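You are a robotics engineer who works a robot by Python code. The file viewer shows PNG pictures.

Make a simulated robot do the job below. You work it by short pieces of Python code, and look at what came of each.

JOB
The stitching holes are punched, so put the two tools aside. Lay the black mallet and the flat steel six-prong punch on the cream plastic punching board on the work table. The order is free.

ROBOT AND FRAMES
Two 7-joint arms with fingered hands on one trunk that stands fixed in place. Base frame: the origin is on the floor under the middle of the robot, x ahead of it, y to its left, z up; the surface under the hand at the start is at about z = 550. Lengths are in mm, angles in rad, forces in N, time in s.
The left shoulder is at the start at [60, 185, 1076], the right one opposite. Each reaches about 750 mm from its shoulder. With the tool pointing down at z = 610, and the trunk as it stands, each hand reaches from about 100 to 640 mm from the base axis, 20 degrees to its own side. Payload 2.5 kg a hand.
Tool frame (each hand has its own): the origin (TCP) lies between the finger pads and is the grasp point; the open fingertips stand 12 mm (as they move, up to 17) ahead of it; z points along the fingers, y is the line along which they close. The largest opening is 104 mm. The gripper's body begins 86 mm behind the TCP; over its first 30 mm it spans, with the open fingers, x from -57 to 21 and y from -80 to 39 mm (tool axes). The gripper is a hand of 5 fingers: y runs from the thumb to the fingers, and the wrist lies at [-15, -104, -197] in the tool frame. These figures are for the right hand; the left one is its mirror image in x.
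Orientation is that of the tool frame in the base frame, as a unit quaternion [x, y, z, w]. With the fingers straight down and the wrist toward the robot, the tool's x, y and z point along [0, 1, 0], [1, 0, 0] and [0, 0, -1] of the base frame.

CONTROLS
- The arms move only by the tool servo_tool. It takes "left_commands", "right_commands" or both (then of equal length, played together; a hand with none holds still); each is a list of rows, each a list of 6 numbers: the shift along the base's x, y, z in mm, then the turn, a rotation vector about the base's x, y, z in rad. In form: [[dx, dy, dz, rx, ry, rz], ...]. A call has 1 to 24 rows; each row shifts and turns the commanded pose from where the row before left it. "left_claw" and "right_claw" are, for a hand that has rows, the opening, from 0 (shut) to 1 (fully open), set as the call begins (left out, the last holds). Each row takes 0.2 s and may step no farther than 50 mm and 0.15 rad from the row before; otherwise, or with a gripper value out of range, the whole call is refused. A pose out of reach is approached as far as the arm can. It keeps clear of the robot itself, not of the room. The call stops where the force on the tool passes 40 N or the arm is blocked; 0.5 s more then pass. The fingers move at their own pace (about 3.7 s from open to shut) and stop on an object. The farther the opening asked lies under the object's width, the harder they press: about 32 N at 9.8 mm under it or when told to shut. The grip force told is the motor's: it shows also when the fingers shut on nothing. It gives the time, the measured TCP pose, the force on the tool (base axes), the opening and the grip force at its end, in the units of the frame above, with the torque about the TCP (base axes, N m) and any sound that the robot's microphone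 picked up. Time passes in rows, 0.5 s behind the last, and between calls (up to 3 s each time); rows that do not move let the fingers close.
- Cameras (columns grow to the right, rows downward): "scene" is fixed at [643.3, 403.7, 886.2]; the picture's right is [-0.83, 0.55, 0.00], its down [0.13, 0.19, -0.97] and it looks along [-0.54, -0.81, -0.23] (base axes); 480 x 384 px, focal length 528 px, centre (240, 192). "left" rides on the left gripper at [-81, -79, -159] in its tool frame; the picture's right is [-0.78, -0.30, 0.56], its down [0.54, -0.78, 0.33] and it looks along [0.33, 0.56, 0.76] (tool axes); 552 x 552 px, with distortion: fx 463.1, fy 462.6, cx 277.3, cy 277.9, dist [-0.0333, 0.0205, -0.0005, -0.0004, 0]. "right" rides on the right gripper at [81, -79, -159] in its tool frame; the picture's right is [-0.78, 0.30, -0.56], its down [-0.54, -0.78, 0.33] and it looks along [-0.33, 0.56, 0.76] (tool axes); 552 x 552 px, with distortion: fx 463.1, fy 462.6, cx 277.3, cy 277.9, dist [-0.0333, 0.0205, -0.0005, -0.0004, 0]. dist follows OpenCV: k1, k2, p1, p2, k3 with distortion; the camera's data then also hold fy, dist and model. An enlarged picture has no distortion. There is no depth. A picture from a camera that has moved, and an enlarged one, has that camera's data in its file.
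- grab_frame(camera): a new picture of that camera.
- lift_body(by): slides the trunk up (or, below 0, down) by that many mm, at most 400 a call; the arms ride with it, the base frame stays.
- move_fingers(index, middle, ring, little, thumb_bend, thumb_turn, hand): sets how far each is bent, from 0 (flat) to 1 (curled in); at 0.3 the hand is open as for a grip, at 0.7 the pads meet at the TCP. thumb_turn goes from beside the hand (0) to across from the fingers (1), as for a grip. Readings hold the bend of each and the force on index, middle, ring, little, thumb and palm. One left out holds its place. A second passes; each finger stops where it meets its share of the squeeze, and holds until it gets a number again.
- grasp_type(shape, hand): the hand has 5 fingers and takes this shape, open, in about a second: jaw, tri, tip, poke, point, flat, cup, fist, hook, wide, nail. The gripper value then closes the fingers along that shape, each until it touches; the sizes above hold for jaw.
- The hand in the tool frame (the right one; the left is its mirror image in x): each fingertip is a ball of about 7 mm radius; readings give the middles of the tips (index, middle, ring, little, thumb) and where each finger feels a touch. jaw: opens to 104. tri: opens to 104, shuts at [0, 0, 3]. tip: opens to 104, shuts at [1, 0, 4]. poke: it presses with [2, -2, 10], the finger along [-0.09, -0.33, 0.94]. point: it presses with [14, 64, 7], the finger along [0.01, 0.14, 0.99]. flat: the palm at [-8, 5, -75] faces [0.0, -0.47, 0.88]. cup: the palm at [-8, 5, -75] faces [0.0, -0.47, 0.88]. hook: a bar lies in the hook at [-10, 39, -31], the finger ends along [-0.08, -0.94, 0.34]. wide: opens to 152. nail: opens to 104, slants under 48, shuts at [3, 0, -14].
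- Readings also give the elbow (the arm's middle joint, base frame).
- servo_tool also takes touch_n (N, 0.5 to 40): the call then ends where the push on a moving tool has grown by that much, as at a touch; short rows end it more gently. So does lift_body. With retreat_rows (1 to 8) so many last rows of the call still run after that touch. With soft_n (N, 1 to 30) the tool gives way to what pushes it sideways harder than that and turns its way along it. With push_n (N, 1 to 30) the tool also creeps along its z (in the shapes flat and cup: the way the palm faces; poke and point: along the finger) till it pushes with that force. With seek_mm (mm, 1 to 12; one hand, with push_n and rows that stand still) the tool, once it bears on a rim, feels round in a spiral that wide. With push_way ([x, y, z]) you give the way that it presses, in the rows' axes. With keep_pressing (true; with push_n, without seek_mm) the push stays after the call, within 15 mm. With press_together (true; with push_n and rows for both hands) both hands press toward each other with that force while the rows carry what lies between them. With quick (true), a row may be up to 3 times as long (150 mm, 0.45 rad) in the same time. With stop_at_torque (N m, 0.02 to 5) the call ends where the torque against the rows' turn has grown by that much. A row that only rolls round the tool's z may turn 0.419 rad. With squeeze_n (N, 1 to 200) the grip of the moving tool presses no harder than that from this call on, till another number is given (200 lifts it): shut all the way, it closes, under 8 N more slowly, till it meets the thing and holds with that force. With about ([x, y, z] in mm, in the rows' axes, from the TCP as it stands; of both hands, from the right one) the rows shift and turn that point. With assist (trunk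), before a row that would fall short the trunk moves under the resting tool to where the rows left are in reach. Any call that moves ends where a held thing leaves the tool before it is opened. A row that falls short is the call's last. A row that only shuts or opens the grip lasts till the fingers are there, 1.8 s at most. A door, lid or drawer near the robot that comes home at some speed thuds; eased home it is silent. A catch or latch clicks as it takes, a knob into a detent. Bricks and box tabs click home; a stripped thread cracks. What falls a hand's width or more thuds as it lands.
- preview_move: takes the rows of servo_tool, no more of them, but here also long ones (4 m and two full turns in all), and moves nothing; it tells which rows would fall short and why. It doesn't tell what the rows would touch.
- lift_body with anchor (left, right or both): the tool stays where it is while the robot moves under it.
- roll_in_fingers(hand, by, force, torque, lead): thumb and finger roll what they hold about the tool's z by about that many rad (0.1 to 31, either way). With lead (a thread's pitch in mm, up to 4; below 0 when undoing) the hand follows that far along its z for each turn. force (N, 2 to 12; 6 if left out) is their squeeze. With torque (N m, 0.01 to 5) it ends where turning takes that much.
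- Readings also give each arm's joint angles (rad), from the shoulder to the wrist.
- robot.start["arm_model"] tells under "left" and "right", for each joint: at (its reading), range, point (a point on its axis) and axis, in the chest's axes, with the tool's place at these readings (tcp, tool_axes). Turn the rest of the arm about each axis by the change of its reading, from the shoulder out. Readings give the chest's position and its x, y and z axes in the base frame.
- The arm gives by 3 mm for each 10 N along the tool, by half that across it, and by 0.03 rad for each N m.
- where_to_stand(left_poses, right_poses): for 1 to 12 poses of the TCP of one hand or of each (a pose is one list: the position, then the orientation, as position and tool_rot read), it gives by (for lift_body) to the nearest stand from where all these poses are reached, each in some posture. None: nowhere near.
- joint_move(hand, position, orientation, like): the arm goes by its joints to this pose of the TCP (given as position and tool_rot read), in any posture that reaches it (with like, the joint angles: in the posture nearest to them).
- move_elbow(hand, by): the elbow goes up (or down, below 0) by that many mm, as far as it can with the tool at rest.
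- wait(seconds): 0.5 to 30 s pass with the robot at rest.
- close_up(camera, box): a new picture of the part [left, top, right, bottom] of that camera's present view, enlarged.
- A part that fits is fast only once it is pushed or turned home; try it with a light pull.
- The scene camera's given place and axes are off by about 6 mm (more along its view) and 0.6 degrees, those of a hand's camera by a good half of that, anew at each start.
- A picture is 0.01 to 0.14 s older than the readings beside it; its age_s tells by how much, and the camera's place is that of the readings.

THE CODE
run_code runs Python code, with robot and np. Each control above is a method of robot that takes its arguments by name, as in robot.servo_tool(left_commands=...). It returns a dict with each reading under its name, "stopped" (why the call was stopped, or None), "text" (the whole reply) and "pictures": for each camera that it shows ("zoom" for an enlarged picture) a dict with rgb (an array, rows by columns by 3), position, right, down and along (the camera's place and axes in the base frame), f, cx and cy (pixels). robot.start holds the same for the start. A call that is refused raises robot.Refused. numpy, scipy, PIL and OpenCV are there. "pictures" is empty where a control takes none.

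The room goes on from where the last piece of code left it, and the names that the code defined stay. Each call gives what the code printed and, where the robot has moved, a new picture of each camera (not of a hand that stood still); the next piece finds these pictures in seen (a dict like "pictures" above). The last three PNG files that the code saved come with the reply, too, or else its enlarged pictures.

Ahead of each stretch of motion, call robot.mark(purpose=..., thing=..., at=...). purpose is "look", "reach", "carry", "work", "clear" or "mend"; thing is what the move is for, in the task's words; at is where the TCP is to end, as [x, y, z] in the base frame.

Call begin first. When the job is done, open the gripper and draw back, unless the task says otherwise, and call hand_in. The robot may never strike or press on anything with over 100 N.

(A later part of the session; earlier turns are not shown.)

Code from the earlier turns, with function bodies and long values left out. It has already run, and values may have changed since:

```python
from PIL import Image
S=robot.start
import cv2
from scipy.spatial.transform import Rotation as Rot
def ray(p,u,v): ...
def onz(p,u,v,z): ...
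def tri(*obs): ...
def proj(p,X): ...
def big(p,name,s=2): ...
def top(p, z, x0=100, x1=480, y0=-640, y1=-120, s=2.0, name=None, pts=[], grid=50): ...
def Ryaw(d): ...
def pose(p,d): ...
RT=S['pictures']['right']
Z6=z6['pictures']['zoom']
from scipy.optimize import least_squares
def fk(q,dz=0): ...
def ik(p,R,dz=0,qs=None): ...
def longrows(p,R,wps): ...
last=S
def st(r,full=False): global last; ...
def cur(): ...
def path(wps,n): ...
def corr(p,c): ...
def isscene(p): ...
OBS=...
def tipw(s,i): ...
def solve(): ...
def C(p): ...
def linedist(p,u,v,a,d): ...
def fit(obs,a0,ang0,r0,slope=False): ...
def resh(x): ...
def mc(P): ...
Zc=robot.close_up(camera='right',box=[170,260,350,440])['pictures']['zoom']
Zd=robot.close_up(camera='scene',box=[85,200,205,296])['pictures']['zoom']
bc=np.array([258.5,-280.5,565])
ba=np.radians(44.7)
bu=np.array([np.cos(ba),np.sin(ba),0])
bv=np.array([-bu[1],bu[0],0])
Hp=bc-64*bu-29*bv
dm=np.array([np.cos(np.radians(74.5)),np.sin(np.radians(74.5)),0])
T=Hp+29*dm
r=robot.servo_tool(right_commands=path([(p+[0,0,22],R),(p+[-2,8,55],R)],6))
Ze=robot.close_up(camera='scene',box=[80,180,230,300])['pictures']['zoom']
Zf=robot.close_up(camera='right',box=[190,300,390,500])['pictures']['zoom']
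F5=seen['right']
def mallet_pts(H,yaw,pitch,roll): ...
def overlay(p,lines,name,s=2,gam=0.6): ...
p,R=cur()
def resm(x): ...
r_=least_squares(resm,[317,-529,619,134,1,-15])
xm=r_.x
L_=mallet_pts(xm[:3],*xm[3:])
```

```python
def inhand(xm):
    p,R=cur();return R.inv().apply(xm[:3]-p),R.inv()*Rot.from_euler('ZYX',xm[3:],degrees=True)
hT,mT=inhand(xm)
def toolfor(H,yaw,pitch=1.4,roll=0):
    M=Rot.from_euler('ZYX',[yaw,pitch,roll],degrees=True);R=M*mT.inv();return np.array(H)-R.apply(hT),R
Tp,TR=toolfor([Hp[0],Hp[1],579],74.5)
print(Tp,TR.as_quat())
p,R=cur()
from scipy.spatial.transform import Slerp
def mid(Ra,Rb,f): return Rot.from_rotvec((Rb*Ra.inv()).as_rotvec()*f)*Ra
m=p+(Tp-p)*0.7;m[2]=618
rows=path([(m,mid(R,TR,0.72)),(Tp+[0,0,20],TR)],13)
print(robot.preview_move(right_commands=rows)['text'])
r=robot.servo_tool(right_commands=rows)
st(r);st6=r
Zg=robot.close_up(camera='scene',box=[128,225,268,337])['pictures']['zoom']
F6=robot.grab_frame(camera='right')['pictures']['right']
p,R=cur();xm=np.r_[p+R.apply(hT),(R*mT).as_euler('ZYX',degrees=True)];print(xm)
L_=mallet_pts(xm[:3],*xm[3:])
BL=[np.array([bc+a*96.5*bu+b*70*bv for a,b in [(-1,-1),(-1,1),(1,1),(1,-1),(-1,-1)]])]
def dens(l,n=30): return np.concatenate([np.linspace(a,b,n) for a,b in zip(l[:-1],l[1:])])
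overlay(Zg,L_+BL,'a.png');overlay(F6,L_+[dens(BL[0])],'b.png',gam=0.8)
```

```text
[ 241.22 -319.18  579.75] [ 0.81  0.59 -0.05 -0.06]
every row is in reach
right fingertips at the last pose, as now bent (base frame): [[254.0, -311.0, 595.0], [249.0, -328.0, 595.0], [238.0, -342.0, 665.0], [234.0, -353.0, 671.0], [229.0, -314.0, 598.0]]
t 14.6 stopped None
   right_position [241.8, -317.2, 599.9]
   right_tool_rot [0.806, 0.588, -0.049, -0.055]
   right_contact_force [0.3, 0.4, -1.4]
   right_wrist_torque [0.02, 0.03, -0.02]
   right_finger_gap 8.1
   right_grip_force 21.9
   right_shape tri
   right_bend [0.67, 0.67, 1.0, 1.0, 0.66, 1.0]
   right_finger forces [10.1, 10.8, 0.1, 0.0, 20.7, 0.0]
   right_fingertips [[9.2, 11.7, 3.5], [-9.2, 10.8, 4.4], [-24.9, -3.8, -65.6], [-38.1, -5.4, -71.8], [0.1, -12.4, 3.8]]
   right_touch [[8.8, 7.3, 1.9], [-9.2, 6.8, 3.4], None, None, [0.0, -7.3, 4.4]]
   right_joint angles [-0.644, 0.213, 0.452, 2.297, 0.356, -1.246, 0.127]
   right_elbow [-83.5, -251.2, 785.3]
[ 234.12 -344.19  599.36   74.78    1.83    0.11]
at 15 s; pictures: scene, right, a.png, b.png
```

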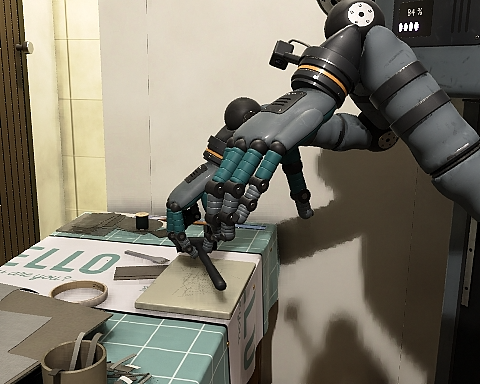

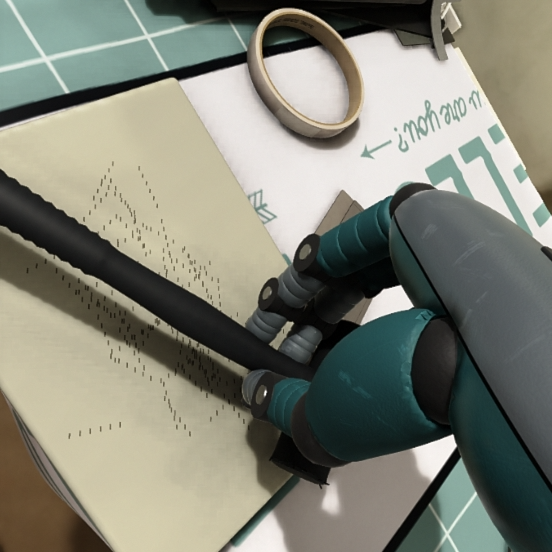

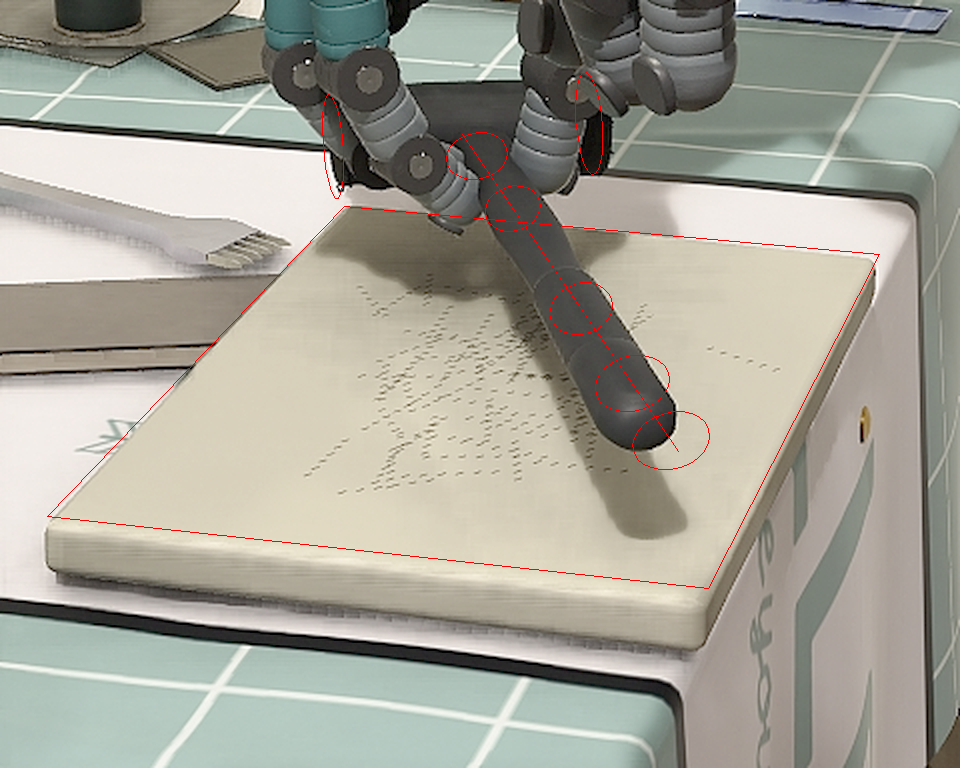

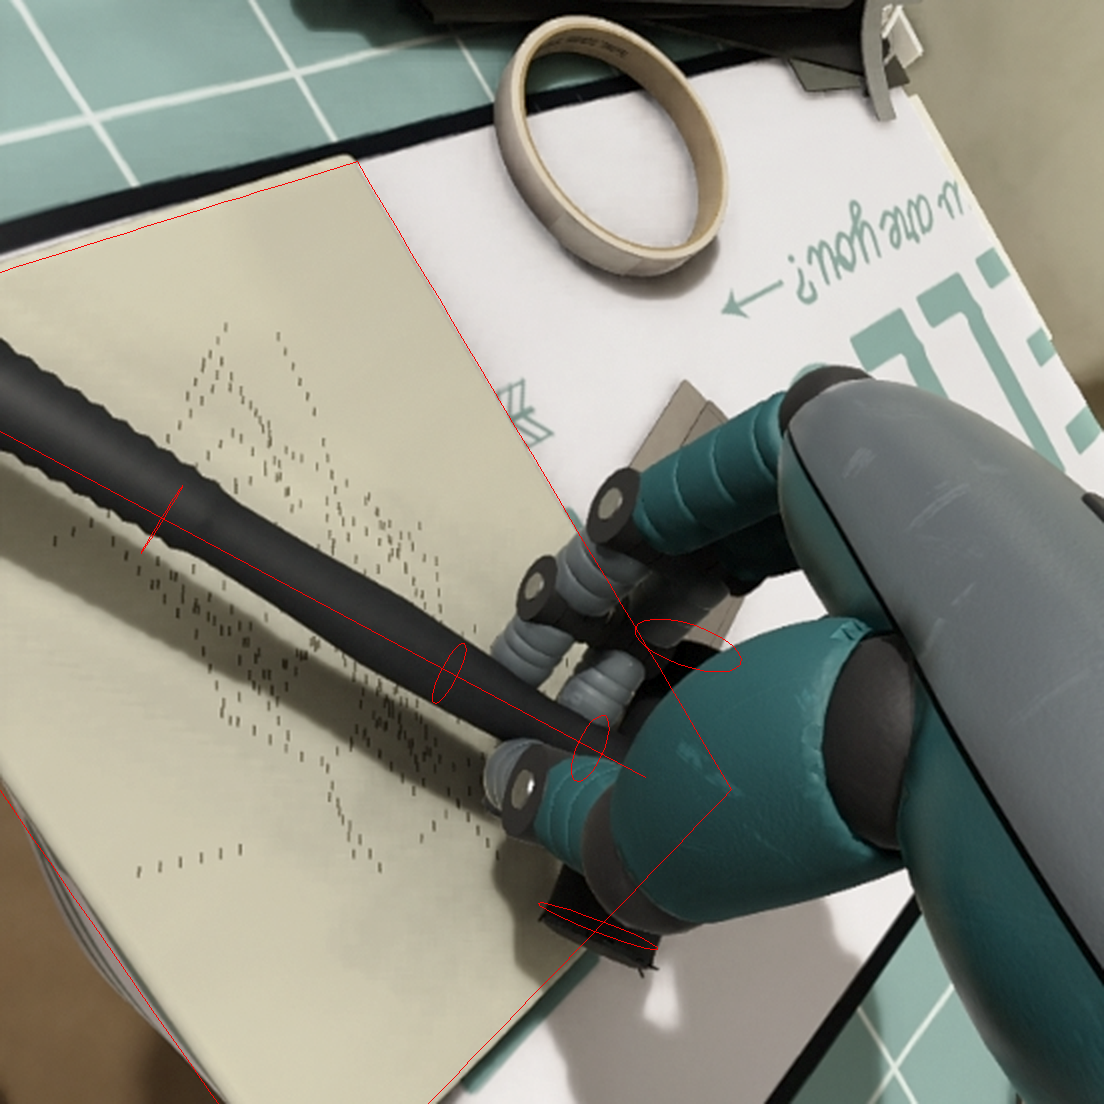

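```python
OBS.update({'m2':[(F6,139,872),(Zg,776,369)],'m3':[(F6,240,849),(Zg,711,348)],'m4':[(F6,226,327),(Zg,342,492)],'m5':[(F6,278,336),(Zg,307,474)],'m6':[(F6,380,867),(Z6,517,203)]})
OBS['lA'].append((F6,685,379));OBS['arrow'].append((F6,553,432));OBS['arrow2'].append((F6,524,379))
ch,cs,XP=solve()
# camera pose in tool (nominal) from a resting reading
def campose(p): return np.array(p['position'],float),Rot.from_matrix(np.array([p['right'],p['down'],p['along']]).T)
cp,cR=campose(RT);Rs=Rot.from_quat(S['right_tool_rot']);camT=Rs.inv().apply(cp-np.array(S['right_position']));camR=Rs.inv()*cR
def tcp_from(p):
    cp,cR=campose(p);R=cR*camR.inv();return cp-R.apply(camT),R
print(tcp_from(F6)[0],tcp_from(F6)[1].as_quat(),tcp_from(seen['right'])[0])
def bcoord(P): return np.array([(P-bc)@bu,(P-bc)@bv,P[2]])
print('edges')
for u,v in [(10,259),(170,207),(330,157),(380,198),(490,385),(560,505),(575,962),(450,1090),(10,790),(100,918),(225,1098)]:
    print(bcoord(onz(C(F6),u/2,v/2,564)))
```

```text
hand [1.92 1.72 3.86] [-0.08 -0.65  0.08] scene [ 0.58 -1.19 12.69] [ 0.11 -0.05 -0.76] rms 4.114366963915529 max 60.87179553801458
known [[ 0.22  0.86  0.27]
 [-0.41  0.07 -0.34]
 [ 0.95 -0.27 -0.32]
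 [ 0.91 -0.4   0.2 ]]
speck [ 340.96 -475.42  549.76] [ 344.69 -475.82  548.74]
speck2 [ 331.32 -481.41  549.83] [ 334.53 -481.77  548.84]
lA [ 364.89 -379.44  552.05] [ 368.21 -379.09  552.27]
lB [ 341.8  -428.53  553.4 ] [ 345.15 -428.03  552.59]
lBi [ 340.17 -424.    553.42] [ 343.49 -423.44  552.59]
lC [ 259.17 -389.54  553.34] [ 259.21 -389.39  557.5 ]
lCi [ 263.81 -387.93  553.23] [ 263.84 -387.78  557.38]
print [ 238.34 -418.16  549.1 ] [ 238.39 -417.97  553.48]
arrow [ 331.16 -336.88  549.25] [ 334.11 -336.1   548.84]
arrow2 [ 344.16 -324.96  549.22] [ 347.32 -324.03  548.84]
pe1 [ 303.18 -489.22  555.87] [ 305.89 -489.67  554.62]
pe2 [ 295.35 -493.42  555.97] [ 297.93 -493.94  554.63]
pr1 [ 267.33 -399.24  553.69] [ 270.16 -396.46  551.87]
pr6 [ 250.02 -407.67  553.89] [ 251.96 -406.85  552.2 ]
pb1 [ 272.89 -408.92  554.92] [ 275.18 -408.1   553.44]
pb6 [ 253.67 -418.23  554.7 ] [ 255.65 -417.54  553.03]
burr [ 341.63 -512.41  576.14] [ 344.8  -513.17  575.63]
mark1 [ 262.27 -344.99  564.94] [ 265.06 -341.22  563.26]
bc [ 238.24 -399.06  564.68] [ 239.95 -398.07  563.07]
m2 [ 202.47 -253.47  563.2 ] [ 203.53 -253.47  558.08]
m3 [ 208.84 -271.37  563.53] [ 209.97 -272.02  558.43]
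m4 [ 318.76 -243.04  564.53] [ 323.03 -242.13  561.48]
m5 [ 321.16 -254.43  564.8 ] [ 325.45 -253.83  561.84]
m6 [ 246.2  -292.63  592.82] [ 223.69 -306.9   576.69]
[ 239.92 -318.75  601.02] [ 0.81  0.59 -0.05 -0.06] [ 239.92 -318.75  601.02]
edges
[ 98.18  16.33 564.  ]
[ 98.92 -19.93 564.  ]
[ 99.44 -64.1  564.  ]
[ 85.74 -70.82 564.  ]
[ 30.75 -70.43 564.  ]
[ -5.5  -70.03 564.  ]
[-98.85  -6.05 564.  ]
[-98.56  33.29 564.  ]
[  5.57  68.36 564.  ]
[-23.53  68.11 564.  ]
[-66.11  68.1  564.  ]
at 15 s; pictures: none, as the robot has not moved
```

```python
def resm(x):
    H=x[:3];M=Rot.from_euler('ZYX',x[3:],degrees=True);out=[]
    for P,pp,u,v in [([176,0,0],Zg,638,416),([0,32,0],F6,598,943)]:
        o,d=ray(C(pp),u/2,v/2);w=M.apply(P)+H-o;out+=list(w-d*(w@d))
    d=M.apply([1,0,0])
    for pp,u,v in [(F6,0,393),(F6,240,541),(F6,450,669),(Zg,535,243)]:
        o,r1=ray(C(pp),u/2,v/2);n=np.cross(r1,d);n/=np.linalg.norm(n);out.append((o-H)@n)
    for u,v in [(420,85),(510,81),(370,189),(595,175)]:
        out.append(linedist(Zg,u,v,H,M.apply([0,1,0]))-12.6)
    return out
r_=least_squares(resm,xm);xm=r_.x;print(xm,r_.fun)
L_=mallet_pts(xm[:3],*xm[3:])
A_=np.array([bcoord(P) for P in np.concatenate(L_)]);print(A_.min(0),A_.max(0))
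overlay(Zg,L_,'a.png');overlay(F6,L_,'b.png',gam=0.8)
```

```text
[ 231.05 -347.22  598.14   72.11    0.27   -0.84] [ 0.34 -0.33  0.24  0.46  0.18 -0.16  0.37  0.31  0.4  -0.25 -0.39 -0.69
 -0.43 -0.27]
[-92.36 -62.32 585.07] [ 96.01  60.93 611.21]
at 15 s; pictures: a.png, b.png
```

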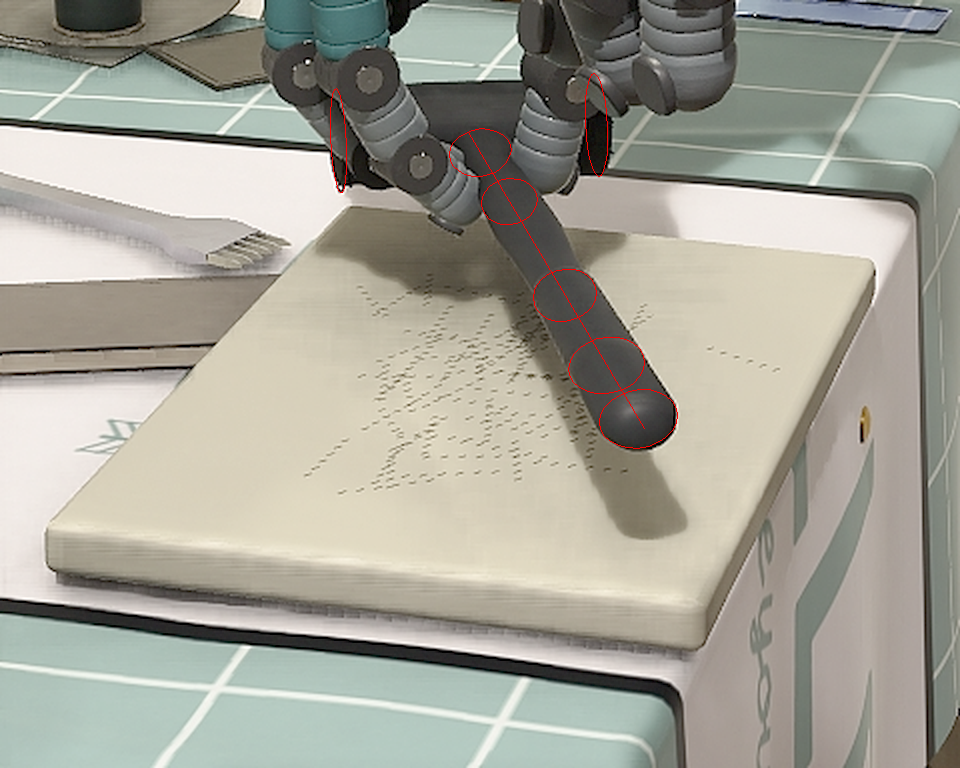

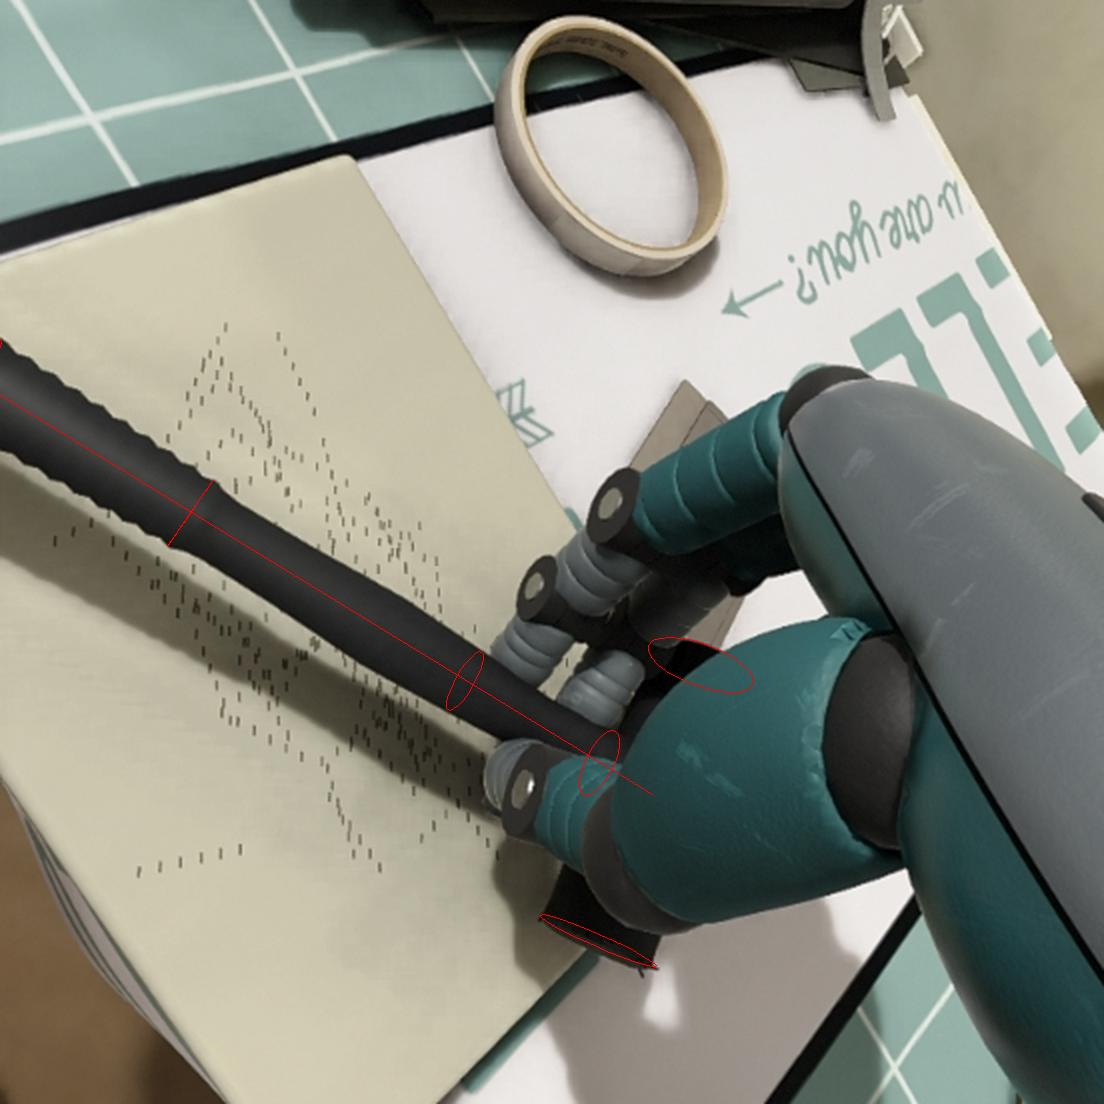

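```python
del OBS['m6']
import io,contextlib
with contextlib.redirect_stdout(io.StringIO()): ch,cs,XP=solve()
def sync():
    global last
    p,R=tcp_from(robot.grab_frame(camera='right')['pictures']['right'])
    last=dict(last);last['right_position']=list(p);last['right_tool_rot']=list(R.as_quat())
sync()
xm=least_squares(resm,xm).x;print(xm)
hT,mT=inhand(xm)
Ht=xm[:3]-1.0*bu-1.0*bv;Ht[2]=576.0
Tp,TR=toolfor(Ht,72.8,1.5,0);print(Tp)
r=robot.servo_tool(right_commands=path([(Tp,TR)],9),touch_n=2)
st(r);st7=r
for i in (0,1,4):print(i,tipw(r,i))
Zh=robot.close_up(camera='scene',box=[128,225,268,337])['pictures']['zoom']
big(Zh,'a.png')
```

```text
[ 230.66 -347.1   598.49   71.99    0.28   -0.73]
[ 239.56 -320.    577.89]
t 17.1 stopped stopped in row 9 (right hand): the force on the tool changed by as much as was asked; the commanded pose now lies on the row's line, as far along as the tool got
   right_position [239.8, -319.6, 577.8]
   right_tool_rot [0.802, 0.592, -0.061, -0.053]
   right_contact_force [0.6, 0.3, -0.9]
   right_wrist_torque [0.0, 0.03, 0.01]
   right_finger_gap 8.1
   right_grip_force 22.2
   right_shape tri
   right_bend [0.67, 0.67, 1.0, 1.0, 0.66, 1.0]
   right_finger forces [10.4, 10.9, 0.1, 0.0, 20.9, 0.0]
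   right_fingertips [[9.2, 11.7, 3.5], [-9.2, 10.8, 4.4], [-24.9, -3.8, -65.6], [-38.1, -5.4, -71.8], [0.1, -12.4, 3.8]]
   right_touch [[8.2, 7.2, 3.0], [-8.8, 6.6, 2.9], None, None, [0.3, -6.5, 3.8]]
   right_joint angles [-0.649, 0.232, 0.398, 2.222, 0.312, -1.173, 0.143]
   right_elbow [-83.3, -255.4, 785.5]
0 [ 252.95 -314.2   572.18]
1 [ 246.59 -331.51  572.08]
4 [ 227.53 -315.82  576.  ]
at 17 s; pictures: scene, right, a.png
```

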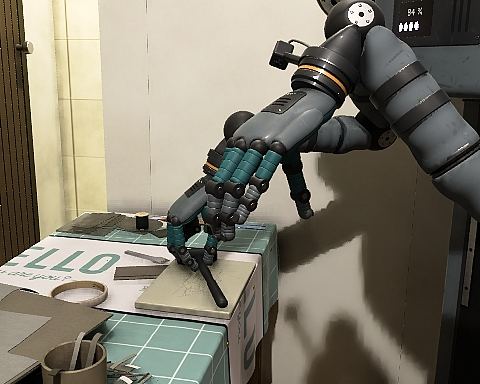

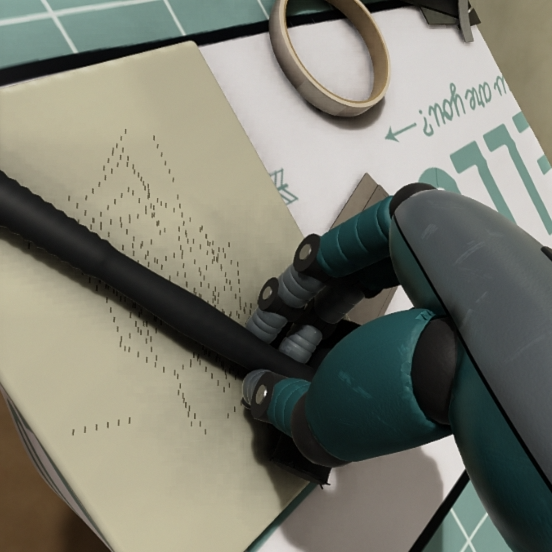

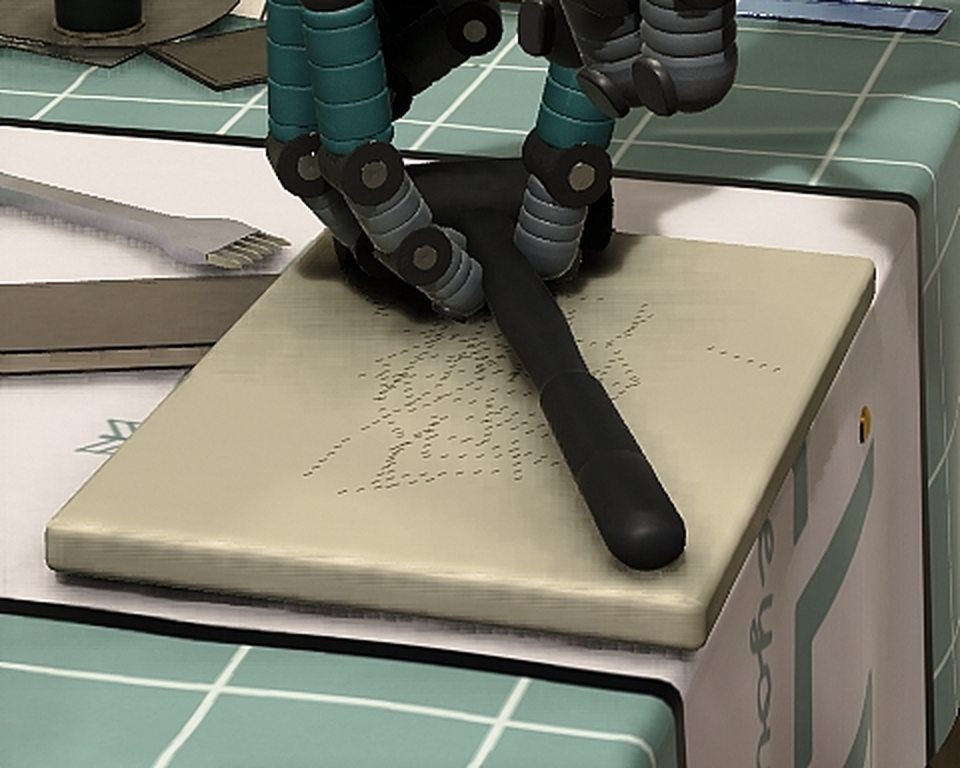

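```python
sync();p,R=cur()
up=np.array([243,-328,625.])
robot.mark(purpose='clear',thing='black mallet',at=list(map(float,up)))
rows=[[0,0,0,0,0,0],[0,0,0.5,0,0,0],[0.1,0.3,1.0,0,0,0],[0.1,0.4,1.5,0,0,0]]
last['right_position']=list(p+np.array(rows).sum(0)[:3])
rows+=path([(p+[0.5,1.5,26],R),(up,mid(R,Ryaw(25),0.2))],6)
r=robot.servo_tool(right_commands=rows,right_claw=0.27)
st(r)
Zi=robot.close_up(camera='scene',box=[128,225,268,337])['pictures']['zoom']
big(Zi,'a.png')
pe=(XP['pe1']+XP['pe2'])/2;pt=(XP['pr1']+XP['pr6'])/2;pd=(pt-pe)*[1,1,0];PL=np.linalg.norm(pd);pd/=PL
pyaw=np.degrees(np.arctan2(pd[1],pd[0]))-90;PG=pe+52*pd
print(pe,pt,PL,pyaw,PG)
```

```text
t 20.3 stopped None
   right_position [244.8, -326.5, 624.2]
   right_tool_rot [0.755, 0.652, -0.048, -0.042]
   right_contact_force [0.7, -1.1, -0.2]
   right_wrist_torque [0.01, 0.0, 0.01]
   right_finger_gap 30.5
   right_grip_force 0.0
   right_shape tri
   right_bend [0.59, 0.59, 0.95, 0.96, 0.58, 1.0]
   right_finger forces [0.0, 0.0, 0.0, 0.1, 0.0, 0.0]
   right_fingertips [[8.8, 21.0, 3.8], [-8.7, 21.8, 3.7], [-24.9, -6.3, -55.7], [-37.4, -7.9, -61.5], [0.1, -22.4, 2.5]]
   right_joint angles [-0.702, 0.356, 0.517, 2.327, 0.552, -1.232, 0.044]
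   right_elbow [-88.7, -289.5, 803.3]
[ 299.12 -491.47  555.89] [ 258.51 -403.54  553.97] 96.85146304556142 24.789427519872106 [ 277.32 -444.26  555.89]
at 20 s; pictures: scene, right, a.png
```

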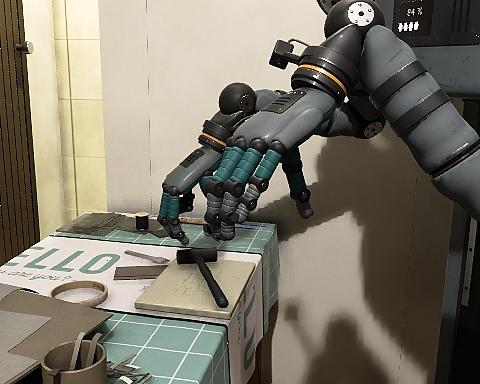

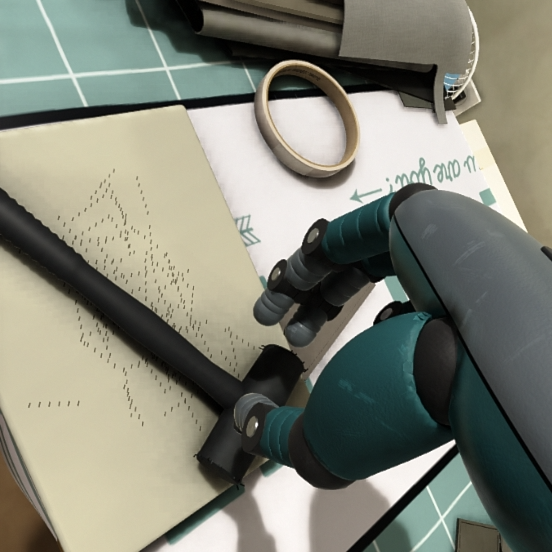

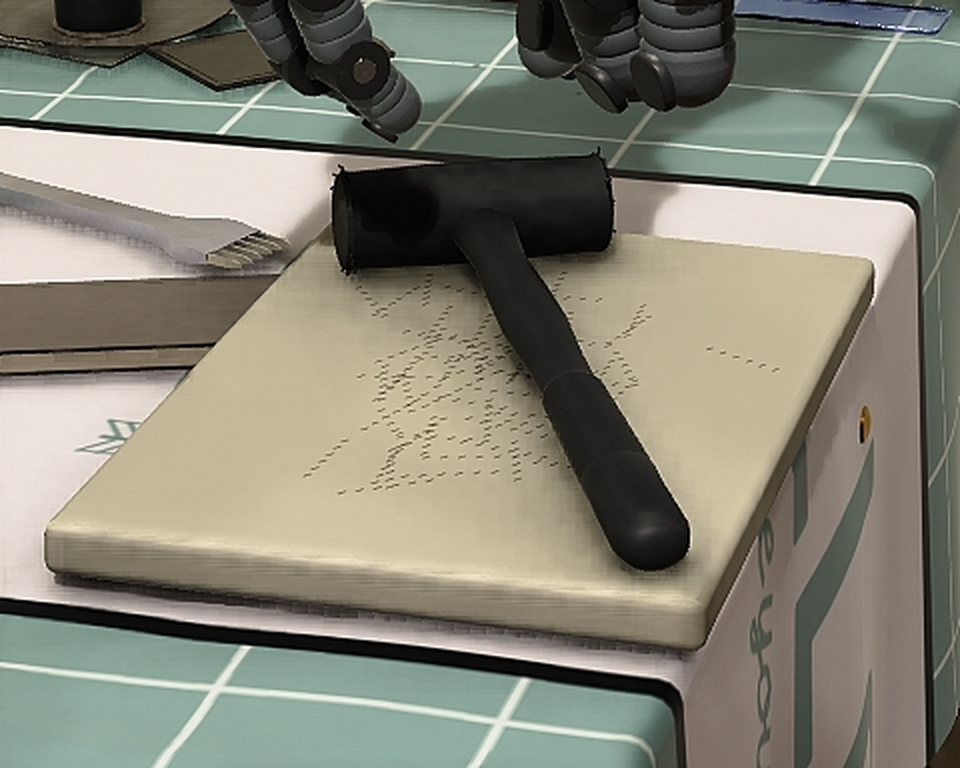

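```python
G2=PG-3*pd;G2[2]=572
robot.mark(purpose='reach',thing='steel six-prong punch',at=[float(G2[0].round()),float(G2[1].round()),546.0])
st(robot.grasp_type(shape='nail',hand='right'))
p,R=cur();RP=Ryaw(pyaw)
m=p+(G2-p)*0.75;m[2]=610
rows=path([(m,mid(R,RP,0.78)),(G2,RP)],13)
r=robot.servo_tool(right_commands=rows,right_claw=0.19)
st(r);st8=r
Zj=robot.close_up(camera='right',box=[130,250,350,470])['pictures']['zoom']
Zk=robot.close_up(camera='scene',box=[100,205,190,277])['pictures']['zoom']
sync();print(cur()[0])
for i in (0,4):print(i,tipw(last,i))
big(Zj,'a.png');big(Zk,'b.png')
```

```text
t 21.2 stopped None
   right_position [244.0, -328.0, 623.7]
   right_tool_rot [0.756, 0.652, -0.048, -0.042]
   right_contact_force [0.8, 0.0, 0.8]
   right_wrist_torque [0.01, 0.03, 0.01]
   right_finger_gap 101.7
   right_grip_force 0.1
   right_shape nail
   right_bend [0.31, 0.9, 0.95, 0.96, 0.3, 0.97]
   right_finger forces [0.1, 0.1, 0.0, 0.0, 0.0, 0.0]
   right_fingertips [[1.6, 56.9, 2.4], [-9.1, -4.5, -43.6], [-24.9, -6.3, -55.7], [-37.4, -7.9, -61.5], [0.1, -58.6, 1.5]]
   right_joint angles [-0.698, 0.358, 0.518, 2.325, 0.553, -1.232, 0.045]
   right_elbow [-85.0, -288.5, 803.8]
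t 24.2 stopped None
   right_position [280.4, -446.0, 572.0]
   right_tool_rot [0.539, 0.842, 0.001, 0.0]
   right_contact_force [-0.9, -0.8, 0.1]
   right_wrist_torque [-0.01, -0.01, 0.04]
   right_finger_gap 18.9
   right_grip_force 0.1
   right_shape nail
   right_bend [0.72, 0.93, 0.95, 0.96, 0.5, 1.0]
   right_finger forces [0.0, 0.1, 0.1, 0.0, 0.0, 0.0]
   right_fingertips [[3.0, 16.5, -13.1], [-9.7, -3.7, -47.0], [-24.9, -6.3, -55.7], [-37.4, -7.9, -61.5], [2.6, -18.4, -15.2]]
   right_joint angles [-0.532, 0.735, 0.553, 1.477, 1.47, -1.028, -1.127]
   right_elbow [-21.7, -375.9, 833.2]
[ 279.51 -446.44  572.56]
0 [ 293.25 -436.86  585.69]
4 [ 261.73 -451.85  587.75]
at 24 s; pictures: scene, right, a.png, b.png
```

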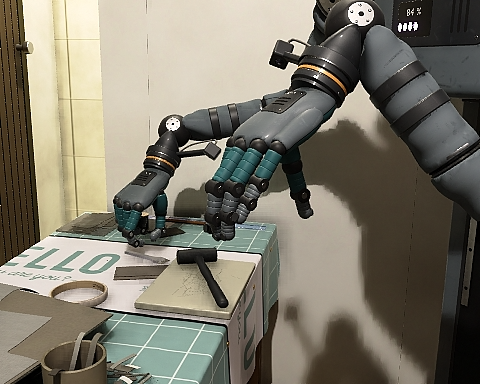

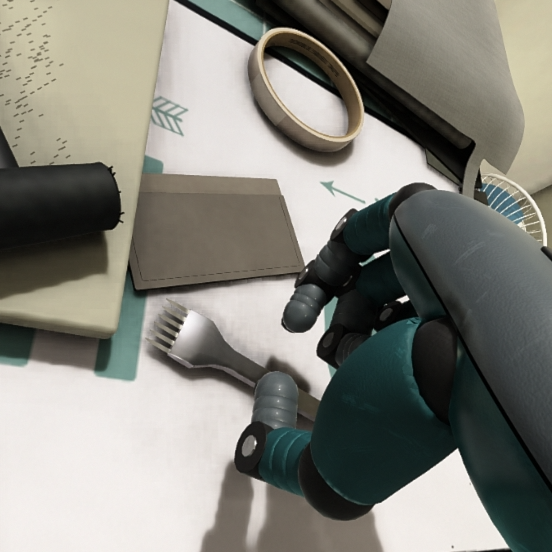

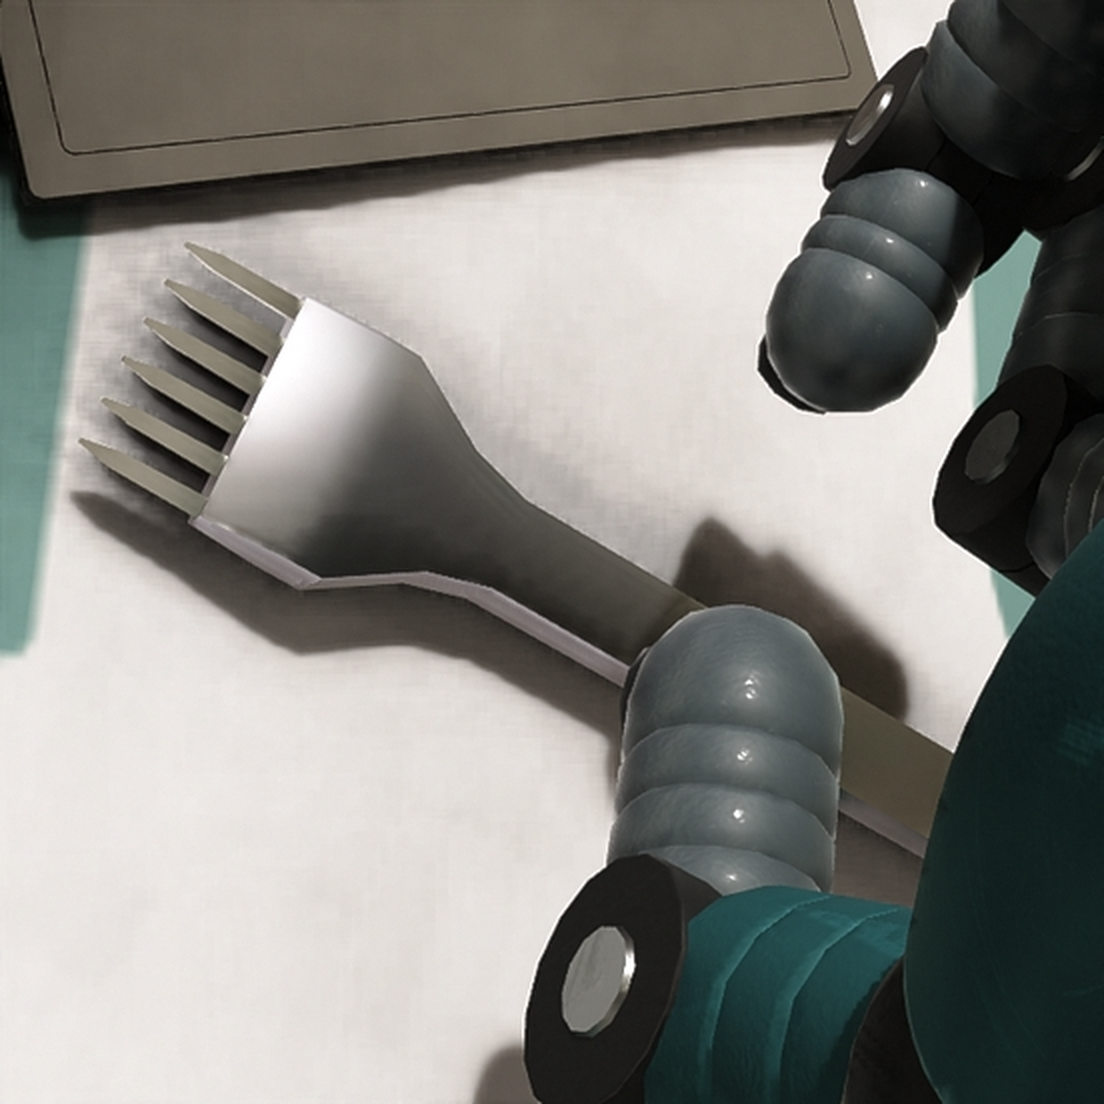

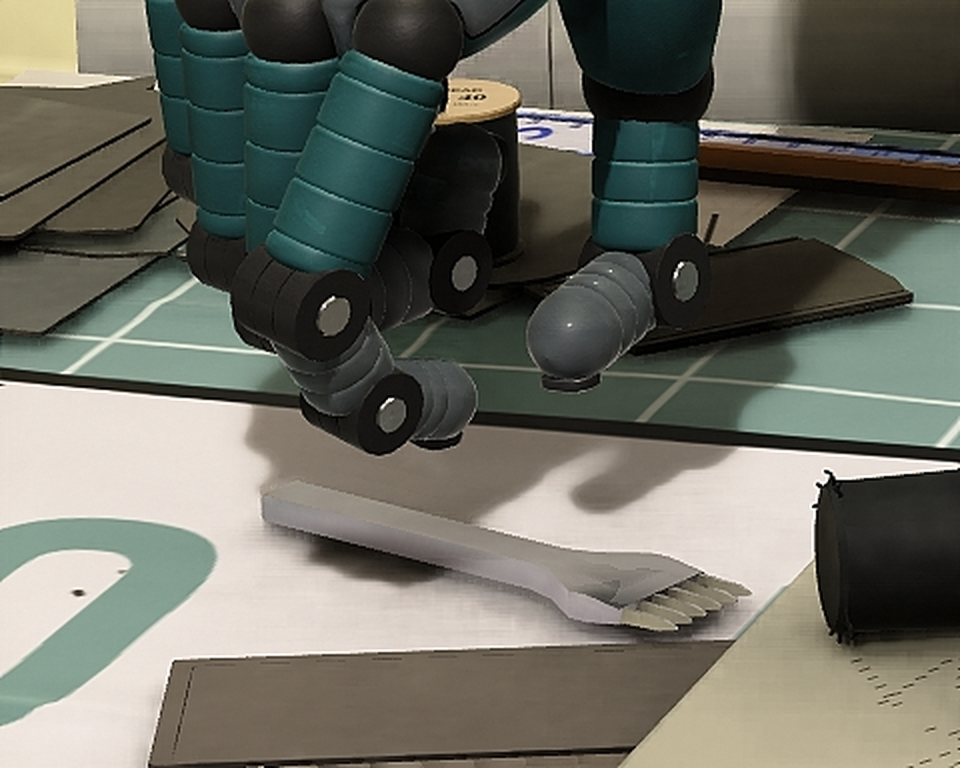

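```python
pn=np.array([pd[1],-pd[0],0])
def pc(P): return np.array([(P-pe)@pd,(P-pe)@pn,P[2]])
def T2(*o): return tri(*[(C(p),u/2,v/2) for p,u,v in o])
for nm,o in {'knuckle':[(Zj,872,115),(Zk,392,413)],'thumbkn':[(Zj,598,980),(Zk,685,279)],'pr1':[(Zj,185,245),(Zk,679,627)],'pr6':[(Zj,79,440),(Zk,752,592)],'pb1':[(Zj,306,298),(Zk,623,608)],'thumb':[(Zj,735,712),(Zk,565,338)],'index':[(Zj,852,328),(Zk,440,401)]}.items():
    X,e=T2(*o);print(nm,pc(X),e)
for u,v in [(525,499),(495,590),(690,598),(630,665),(945,750),(928,838),(420,355),(322,578)]:
    print(pc(onz(C(Zj),u/2,v/2,556)))
print('leather',pc(XP['lB']),pc(XP['lC']))
print('tips',[pc(tipw(last,i)) for i in (0,4)])
```

```text
knuckle [ 58.97  34.21 590.09] [0.23 0.23]
thumbkn [ 59.44 -38.5  594.15] [0.22 0.22]
pr1 [ 97.21   9.74 554.12] [0.02 0.02]
pr6 [ 97.21  -9.2  554.25] [0.14 0.14]
pb1 [ 86.34  10.73 555.37] [0.06 0.06]
thumb [ 52.49 -15.65 588.13] [0.55 0.55]
index [ 53.38  17.46 586.79] [0.33 0.33]
[ 61.58   4.8  556.  ]
[ 61.02  -3.71 556.  ]
[ 43.56   4.68 556.  ]
[ 46.88  -3.54 556.  ]
[ 13.56   4.57 556.  ]
[ 12.87  -3.73 556.  ]
[ 75.44  11.33 556.  ]
[ 75.25 -10.12 556.  ]
leather [ 39.17  65.03 553.39] [109.33   6.35 553.36]
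tips [array([ 52.03,  17.57, 585.69]), array([ 51.64, -17.33, 587.75])]
at 24 s; pictures: none, as the robot has not moved
```

```python
p,R=cur()
q=p-1.2*pd+0.2*pn;q[2]=548.5
r=robot.servo_tool(right_commands=path([(q,RP)],4))
st(r)
r=robot.servo_tool(right_commands=[[0]*6]*4,push_n=3)
st(r);print(r['text'][-400:])
print('tips',[pc(tipw(last,i)) for i in (0,4)])
Zl=robot.close_up(camera='right',box=[130,230,350,450])['pictures']['zoom']
Zm=robot.close_up(camera='scene',box=[100,205,190,277])['pictures']['zoom']
big(Zl,'a.png');big(Zm,'b.png')
```

```text
t 25.3 stopped None
   right_position [280.2, -446.5, 548.3]
   right_tool_rot [0.539, 0.842, 0.001, 0.0]
   right_contact_force [0.3, -0.1, 0.2]
   right_wrist_torque [0.0, -0.02, -0.01]
   right_finger_gap 18.9
   right_grip_force 0.1
   right_shape nail
   right_bend [0.72, 0.93, 0.95, 0.96, 0.5, 1.0]
   right_finger forces [0.0, 0.1, 0.0, 0.0, 0.1, 0.0]
   right_fingertips [[3.0, 16.5, -13.1], [-9.7, -3.7, -47.0], [-24.9, -6.3, -55.7], [-37.4, -7.9, -61.5], [2.6, -18.4, -15.2]]
   right_joint angles [-0.473, 0.71, 0.503, 1.381, 1.47, -1.004, -1.206]
   right_elbow [-15.4, -369.4, 819.9]
t 26.4 stopped None
   right_position [280.1, -447.8, 543.9]
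   right_tool_rot [0.539, 0.842, 0.001, 0.0]
   right_contact_force [0.9, 0.0, -0.3]
   right_mean force [0.13, 0.0, -0.13]
   right_wrist_torque [0.03, -0.05, 0.01]
   right_finger_gap 18.9
   right_grip_force 0.0
   right_shape nail
   right_bend [0.72, 0.93, 0.95, 0.96, 0.5, 1.0]
   right_finger forces [0.7, 0.0, 0.0, 0.0, 0.0, 0.1]
   right_fingertips [[3.0, 16.5, -13.1], [-9.7, -3.7, -47.0], [-24.9, -6.3, -55.7], [-37.4, -7.9, -61.5], [2.6, -18.4, -15.2]]
   right_touch [[7.2, 12.8, -5.8], None, None, None, None]
   right_joint angles [-0.461, 0.707, 0.494, 1.363, 1.47, -0.998, -1.22]
   right_elbow [-15.3, -365.4, 820.6]
], [2.6, -18.4, -15.2]]
right_touch: [[7.2, 12.8, -5.8], -, -, -, -]
right_joint angles: [-0.461, 0.707, 0.494, 1.363, 1.47, -0.998, -1.22]
right_elbow: [-15.3, -365.4, 820.6]
right joints allow a turn about the tool's z of: [4.538, -2.094]
trunk travel left (down, up): [-561.0, 289.0]
chest position: [1.3, -1.1, 1006.5]
chest axes: [[1.0, 0.0, -0.0015], [0.0, 1.0, 0.0023], [0.0015, -0.0023, 1.0]]
tips [array([ 50.59,  17.52, 557.03]), array([ 50.22, -17.38, 559.07])]
at 26 s; pictures: scene, right, a.png, b.png
```

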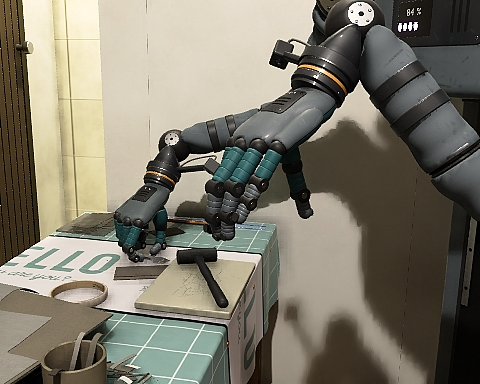

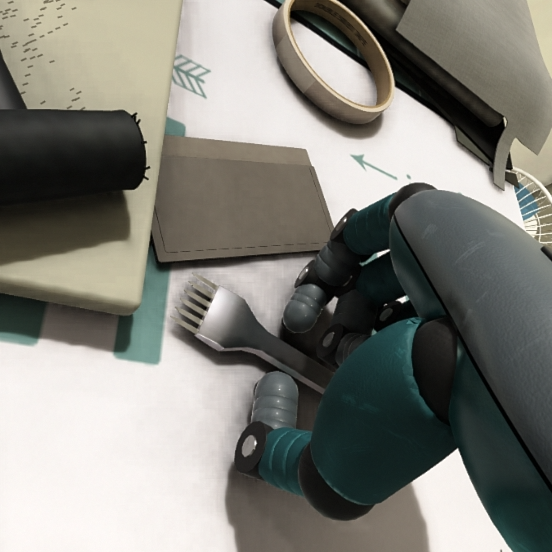

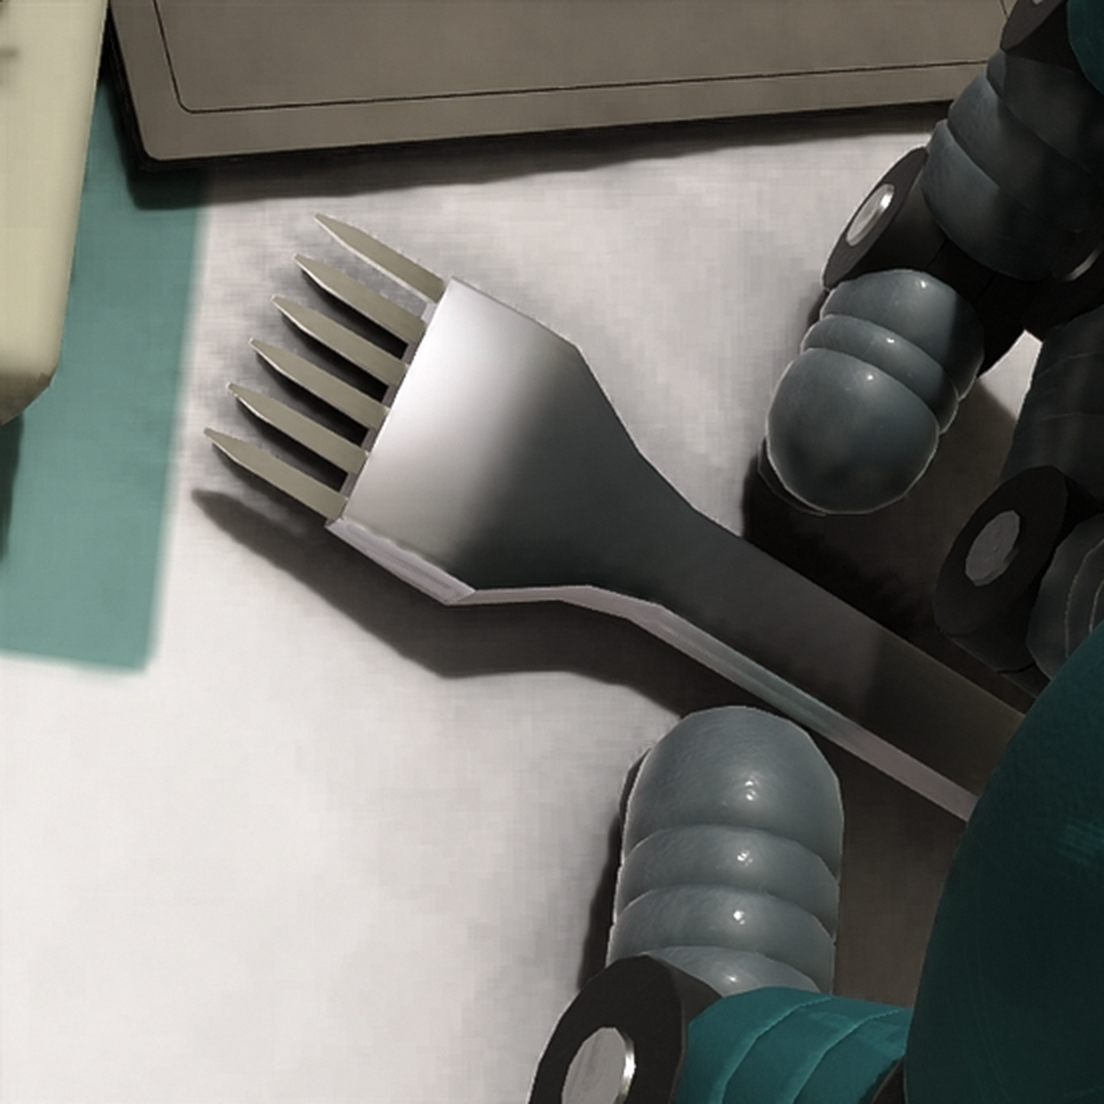

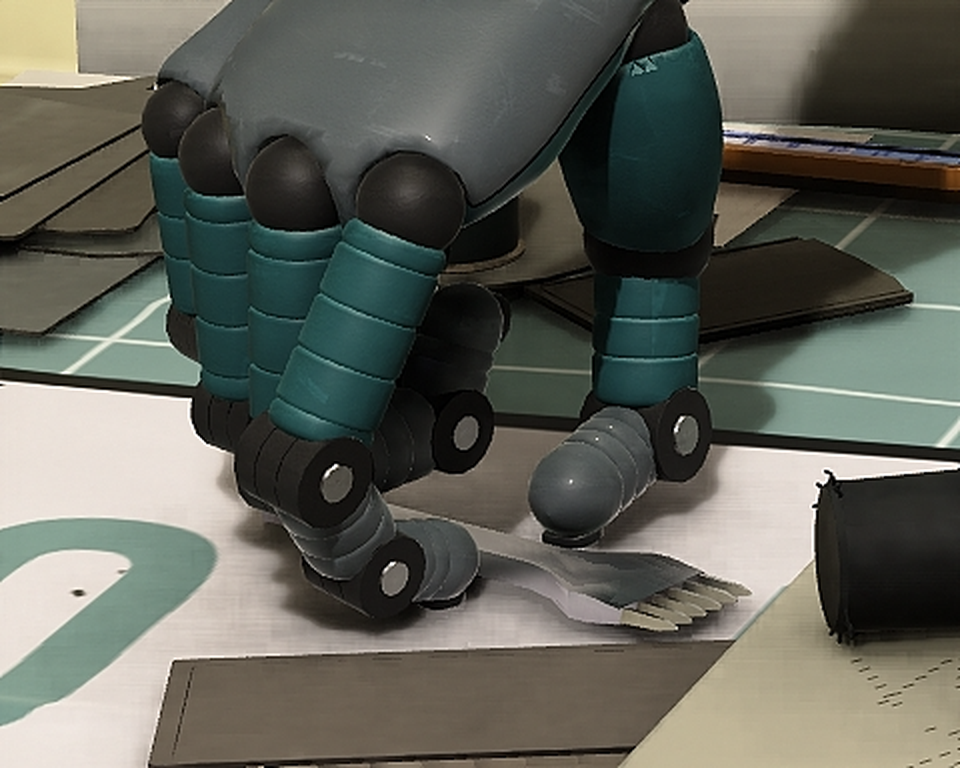

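```python
r=robot.servo_tool(right_commands=[[0]*6]*3,push_n=3)
st(r)
r=robot.servo_tool(right_commands=[[0]*6]*5,push_n=3,right_claw=0.0,squeeze_n=6)
st(r);st9=r
print('tips',[pc(tipw(last,i)) for i in (0,4)])
Zl=robot.close_up(camera='right',box=[130,230,350,450])['pictures']['zoom']
Zm=robot.close_up(camera='scene',box=[100,205,190,277])['pictures']['zoom']
big(Zl,'a.png');big(Zm,'b.png')
```

```text
t 27.5 stopped None
   right_position [280.3, -447.3, 543.2]
   right_tool_rot [0.539, 0.842, 0.002, 0.001]
   right_contact_force [-0.2, 0.1, 4.5]
   right_mean force [-0.1, 0.28, 2.75]
   right_wrist_torque [0.01, -0.04, 0.05]
   right_finger_gap 20.2
   right_grip_force 0.0
   right_shape nail
   right_bend [0.72, 0.93, 0.95, 0.96, 0.5, 1.0]
   right_finger forces [2.7, 0.1, 0.0, 0.1, 2.7, 0.1]
   right_fingertips [[3.3, 15.9, -14.0], [-9.7, -3.7, -47.0], [-24.9, -6.3, -55.7], [-37.4, -7.9, -61.5], [2.6, -18.4, -15.2]]
   right_touch [[6.4, 15.0, -7.3], None, None, None, [1.9, -18.0, -7.8]]
   right_joint angles [-0.454, 0.705, 0.489, 1.353, 1.471, -0.998, -1.229]
   right_elbow [-8.9, -365.1, 818.2]
t 29.8 stopped None
   right_position [280.1, -447.3, 543.6]
   right_tool_rot [0.539, 0.842, 0.001, 0.0]
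   right_contact_force [-0.3, 1.5, 4.4]
   right_mean force [0.32, 0.5, 3.05]
   right_wrist_torque [0.02, -0.04, 0.02]
   right_finger_gap 5.5
   right_grip_force 5.8
   right_shape nail
   right_bend [0.75, 1.0, 1.0, 1.0, 0.5, 1.0]
   right_finger forces [6.4, 0.1, 0.0, 0.0, 4.7, 0.0]
   right_fingertips [[4.6, 8.2, -13.8], [-9.4, -4.1, -58.2], [-24.4, -5.9, -63.7], [-36.8, -6.7, -69.3], [3.5, -12.4, -16.4]]
   right_touch [[2.1, 4.9, -9.1], None, None, None, [0.5, -6.6, -9.8]]
   right_joint angles [-0.456, 0.705, 0.49, 1.356, 1.471, -0.998, -1.225]
   right_elbow [-8.9, -365.1, 818.2]
tips [array([ 52.65,   9.43, 557.42]), array([ 51.56, -11.17, 559.98])]
at 30 s; pictures: scene, right, a.png, b.png
```

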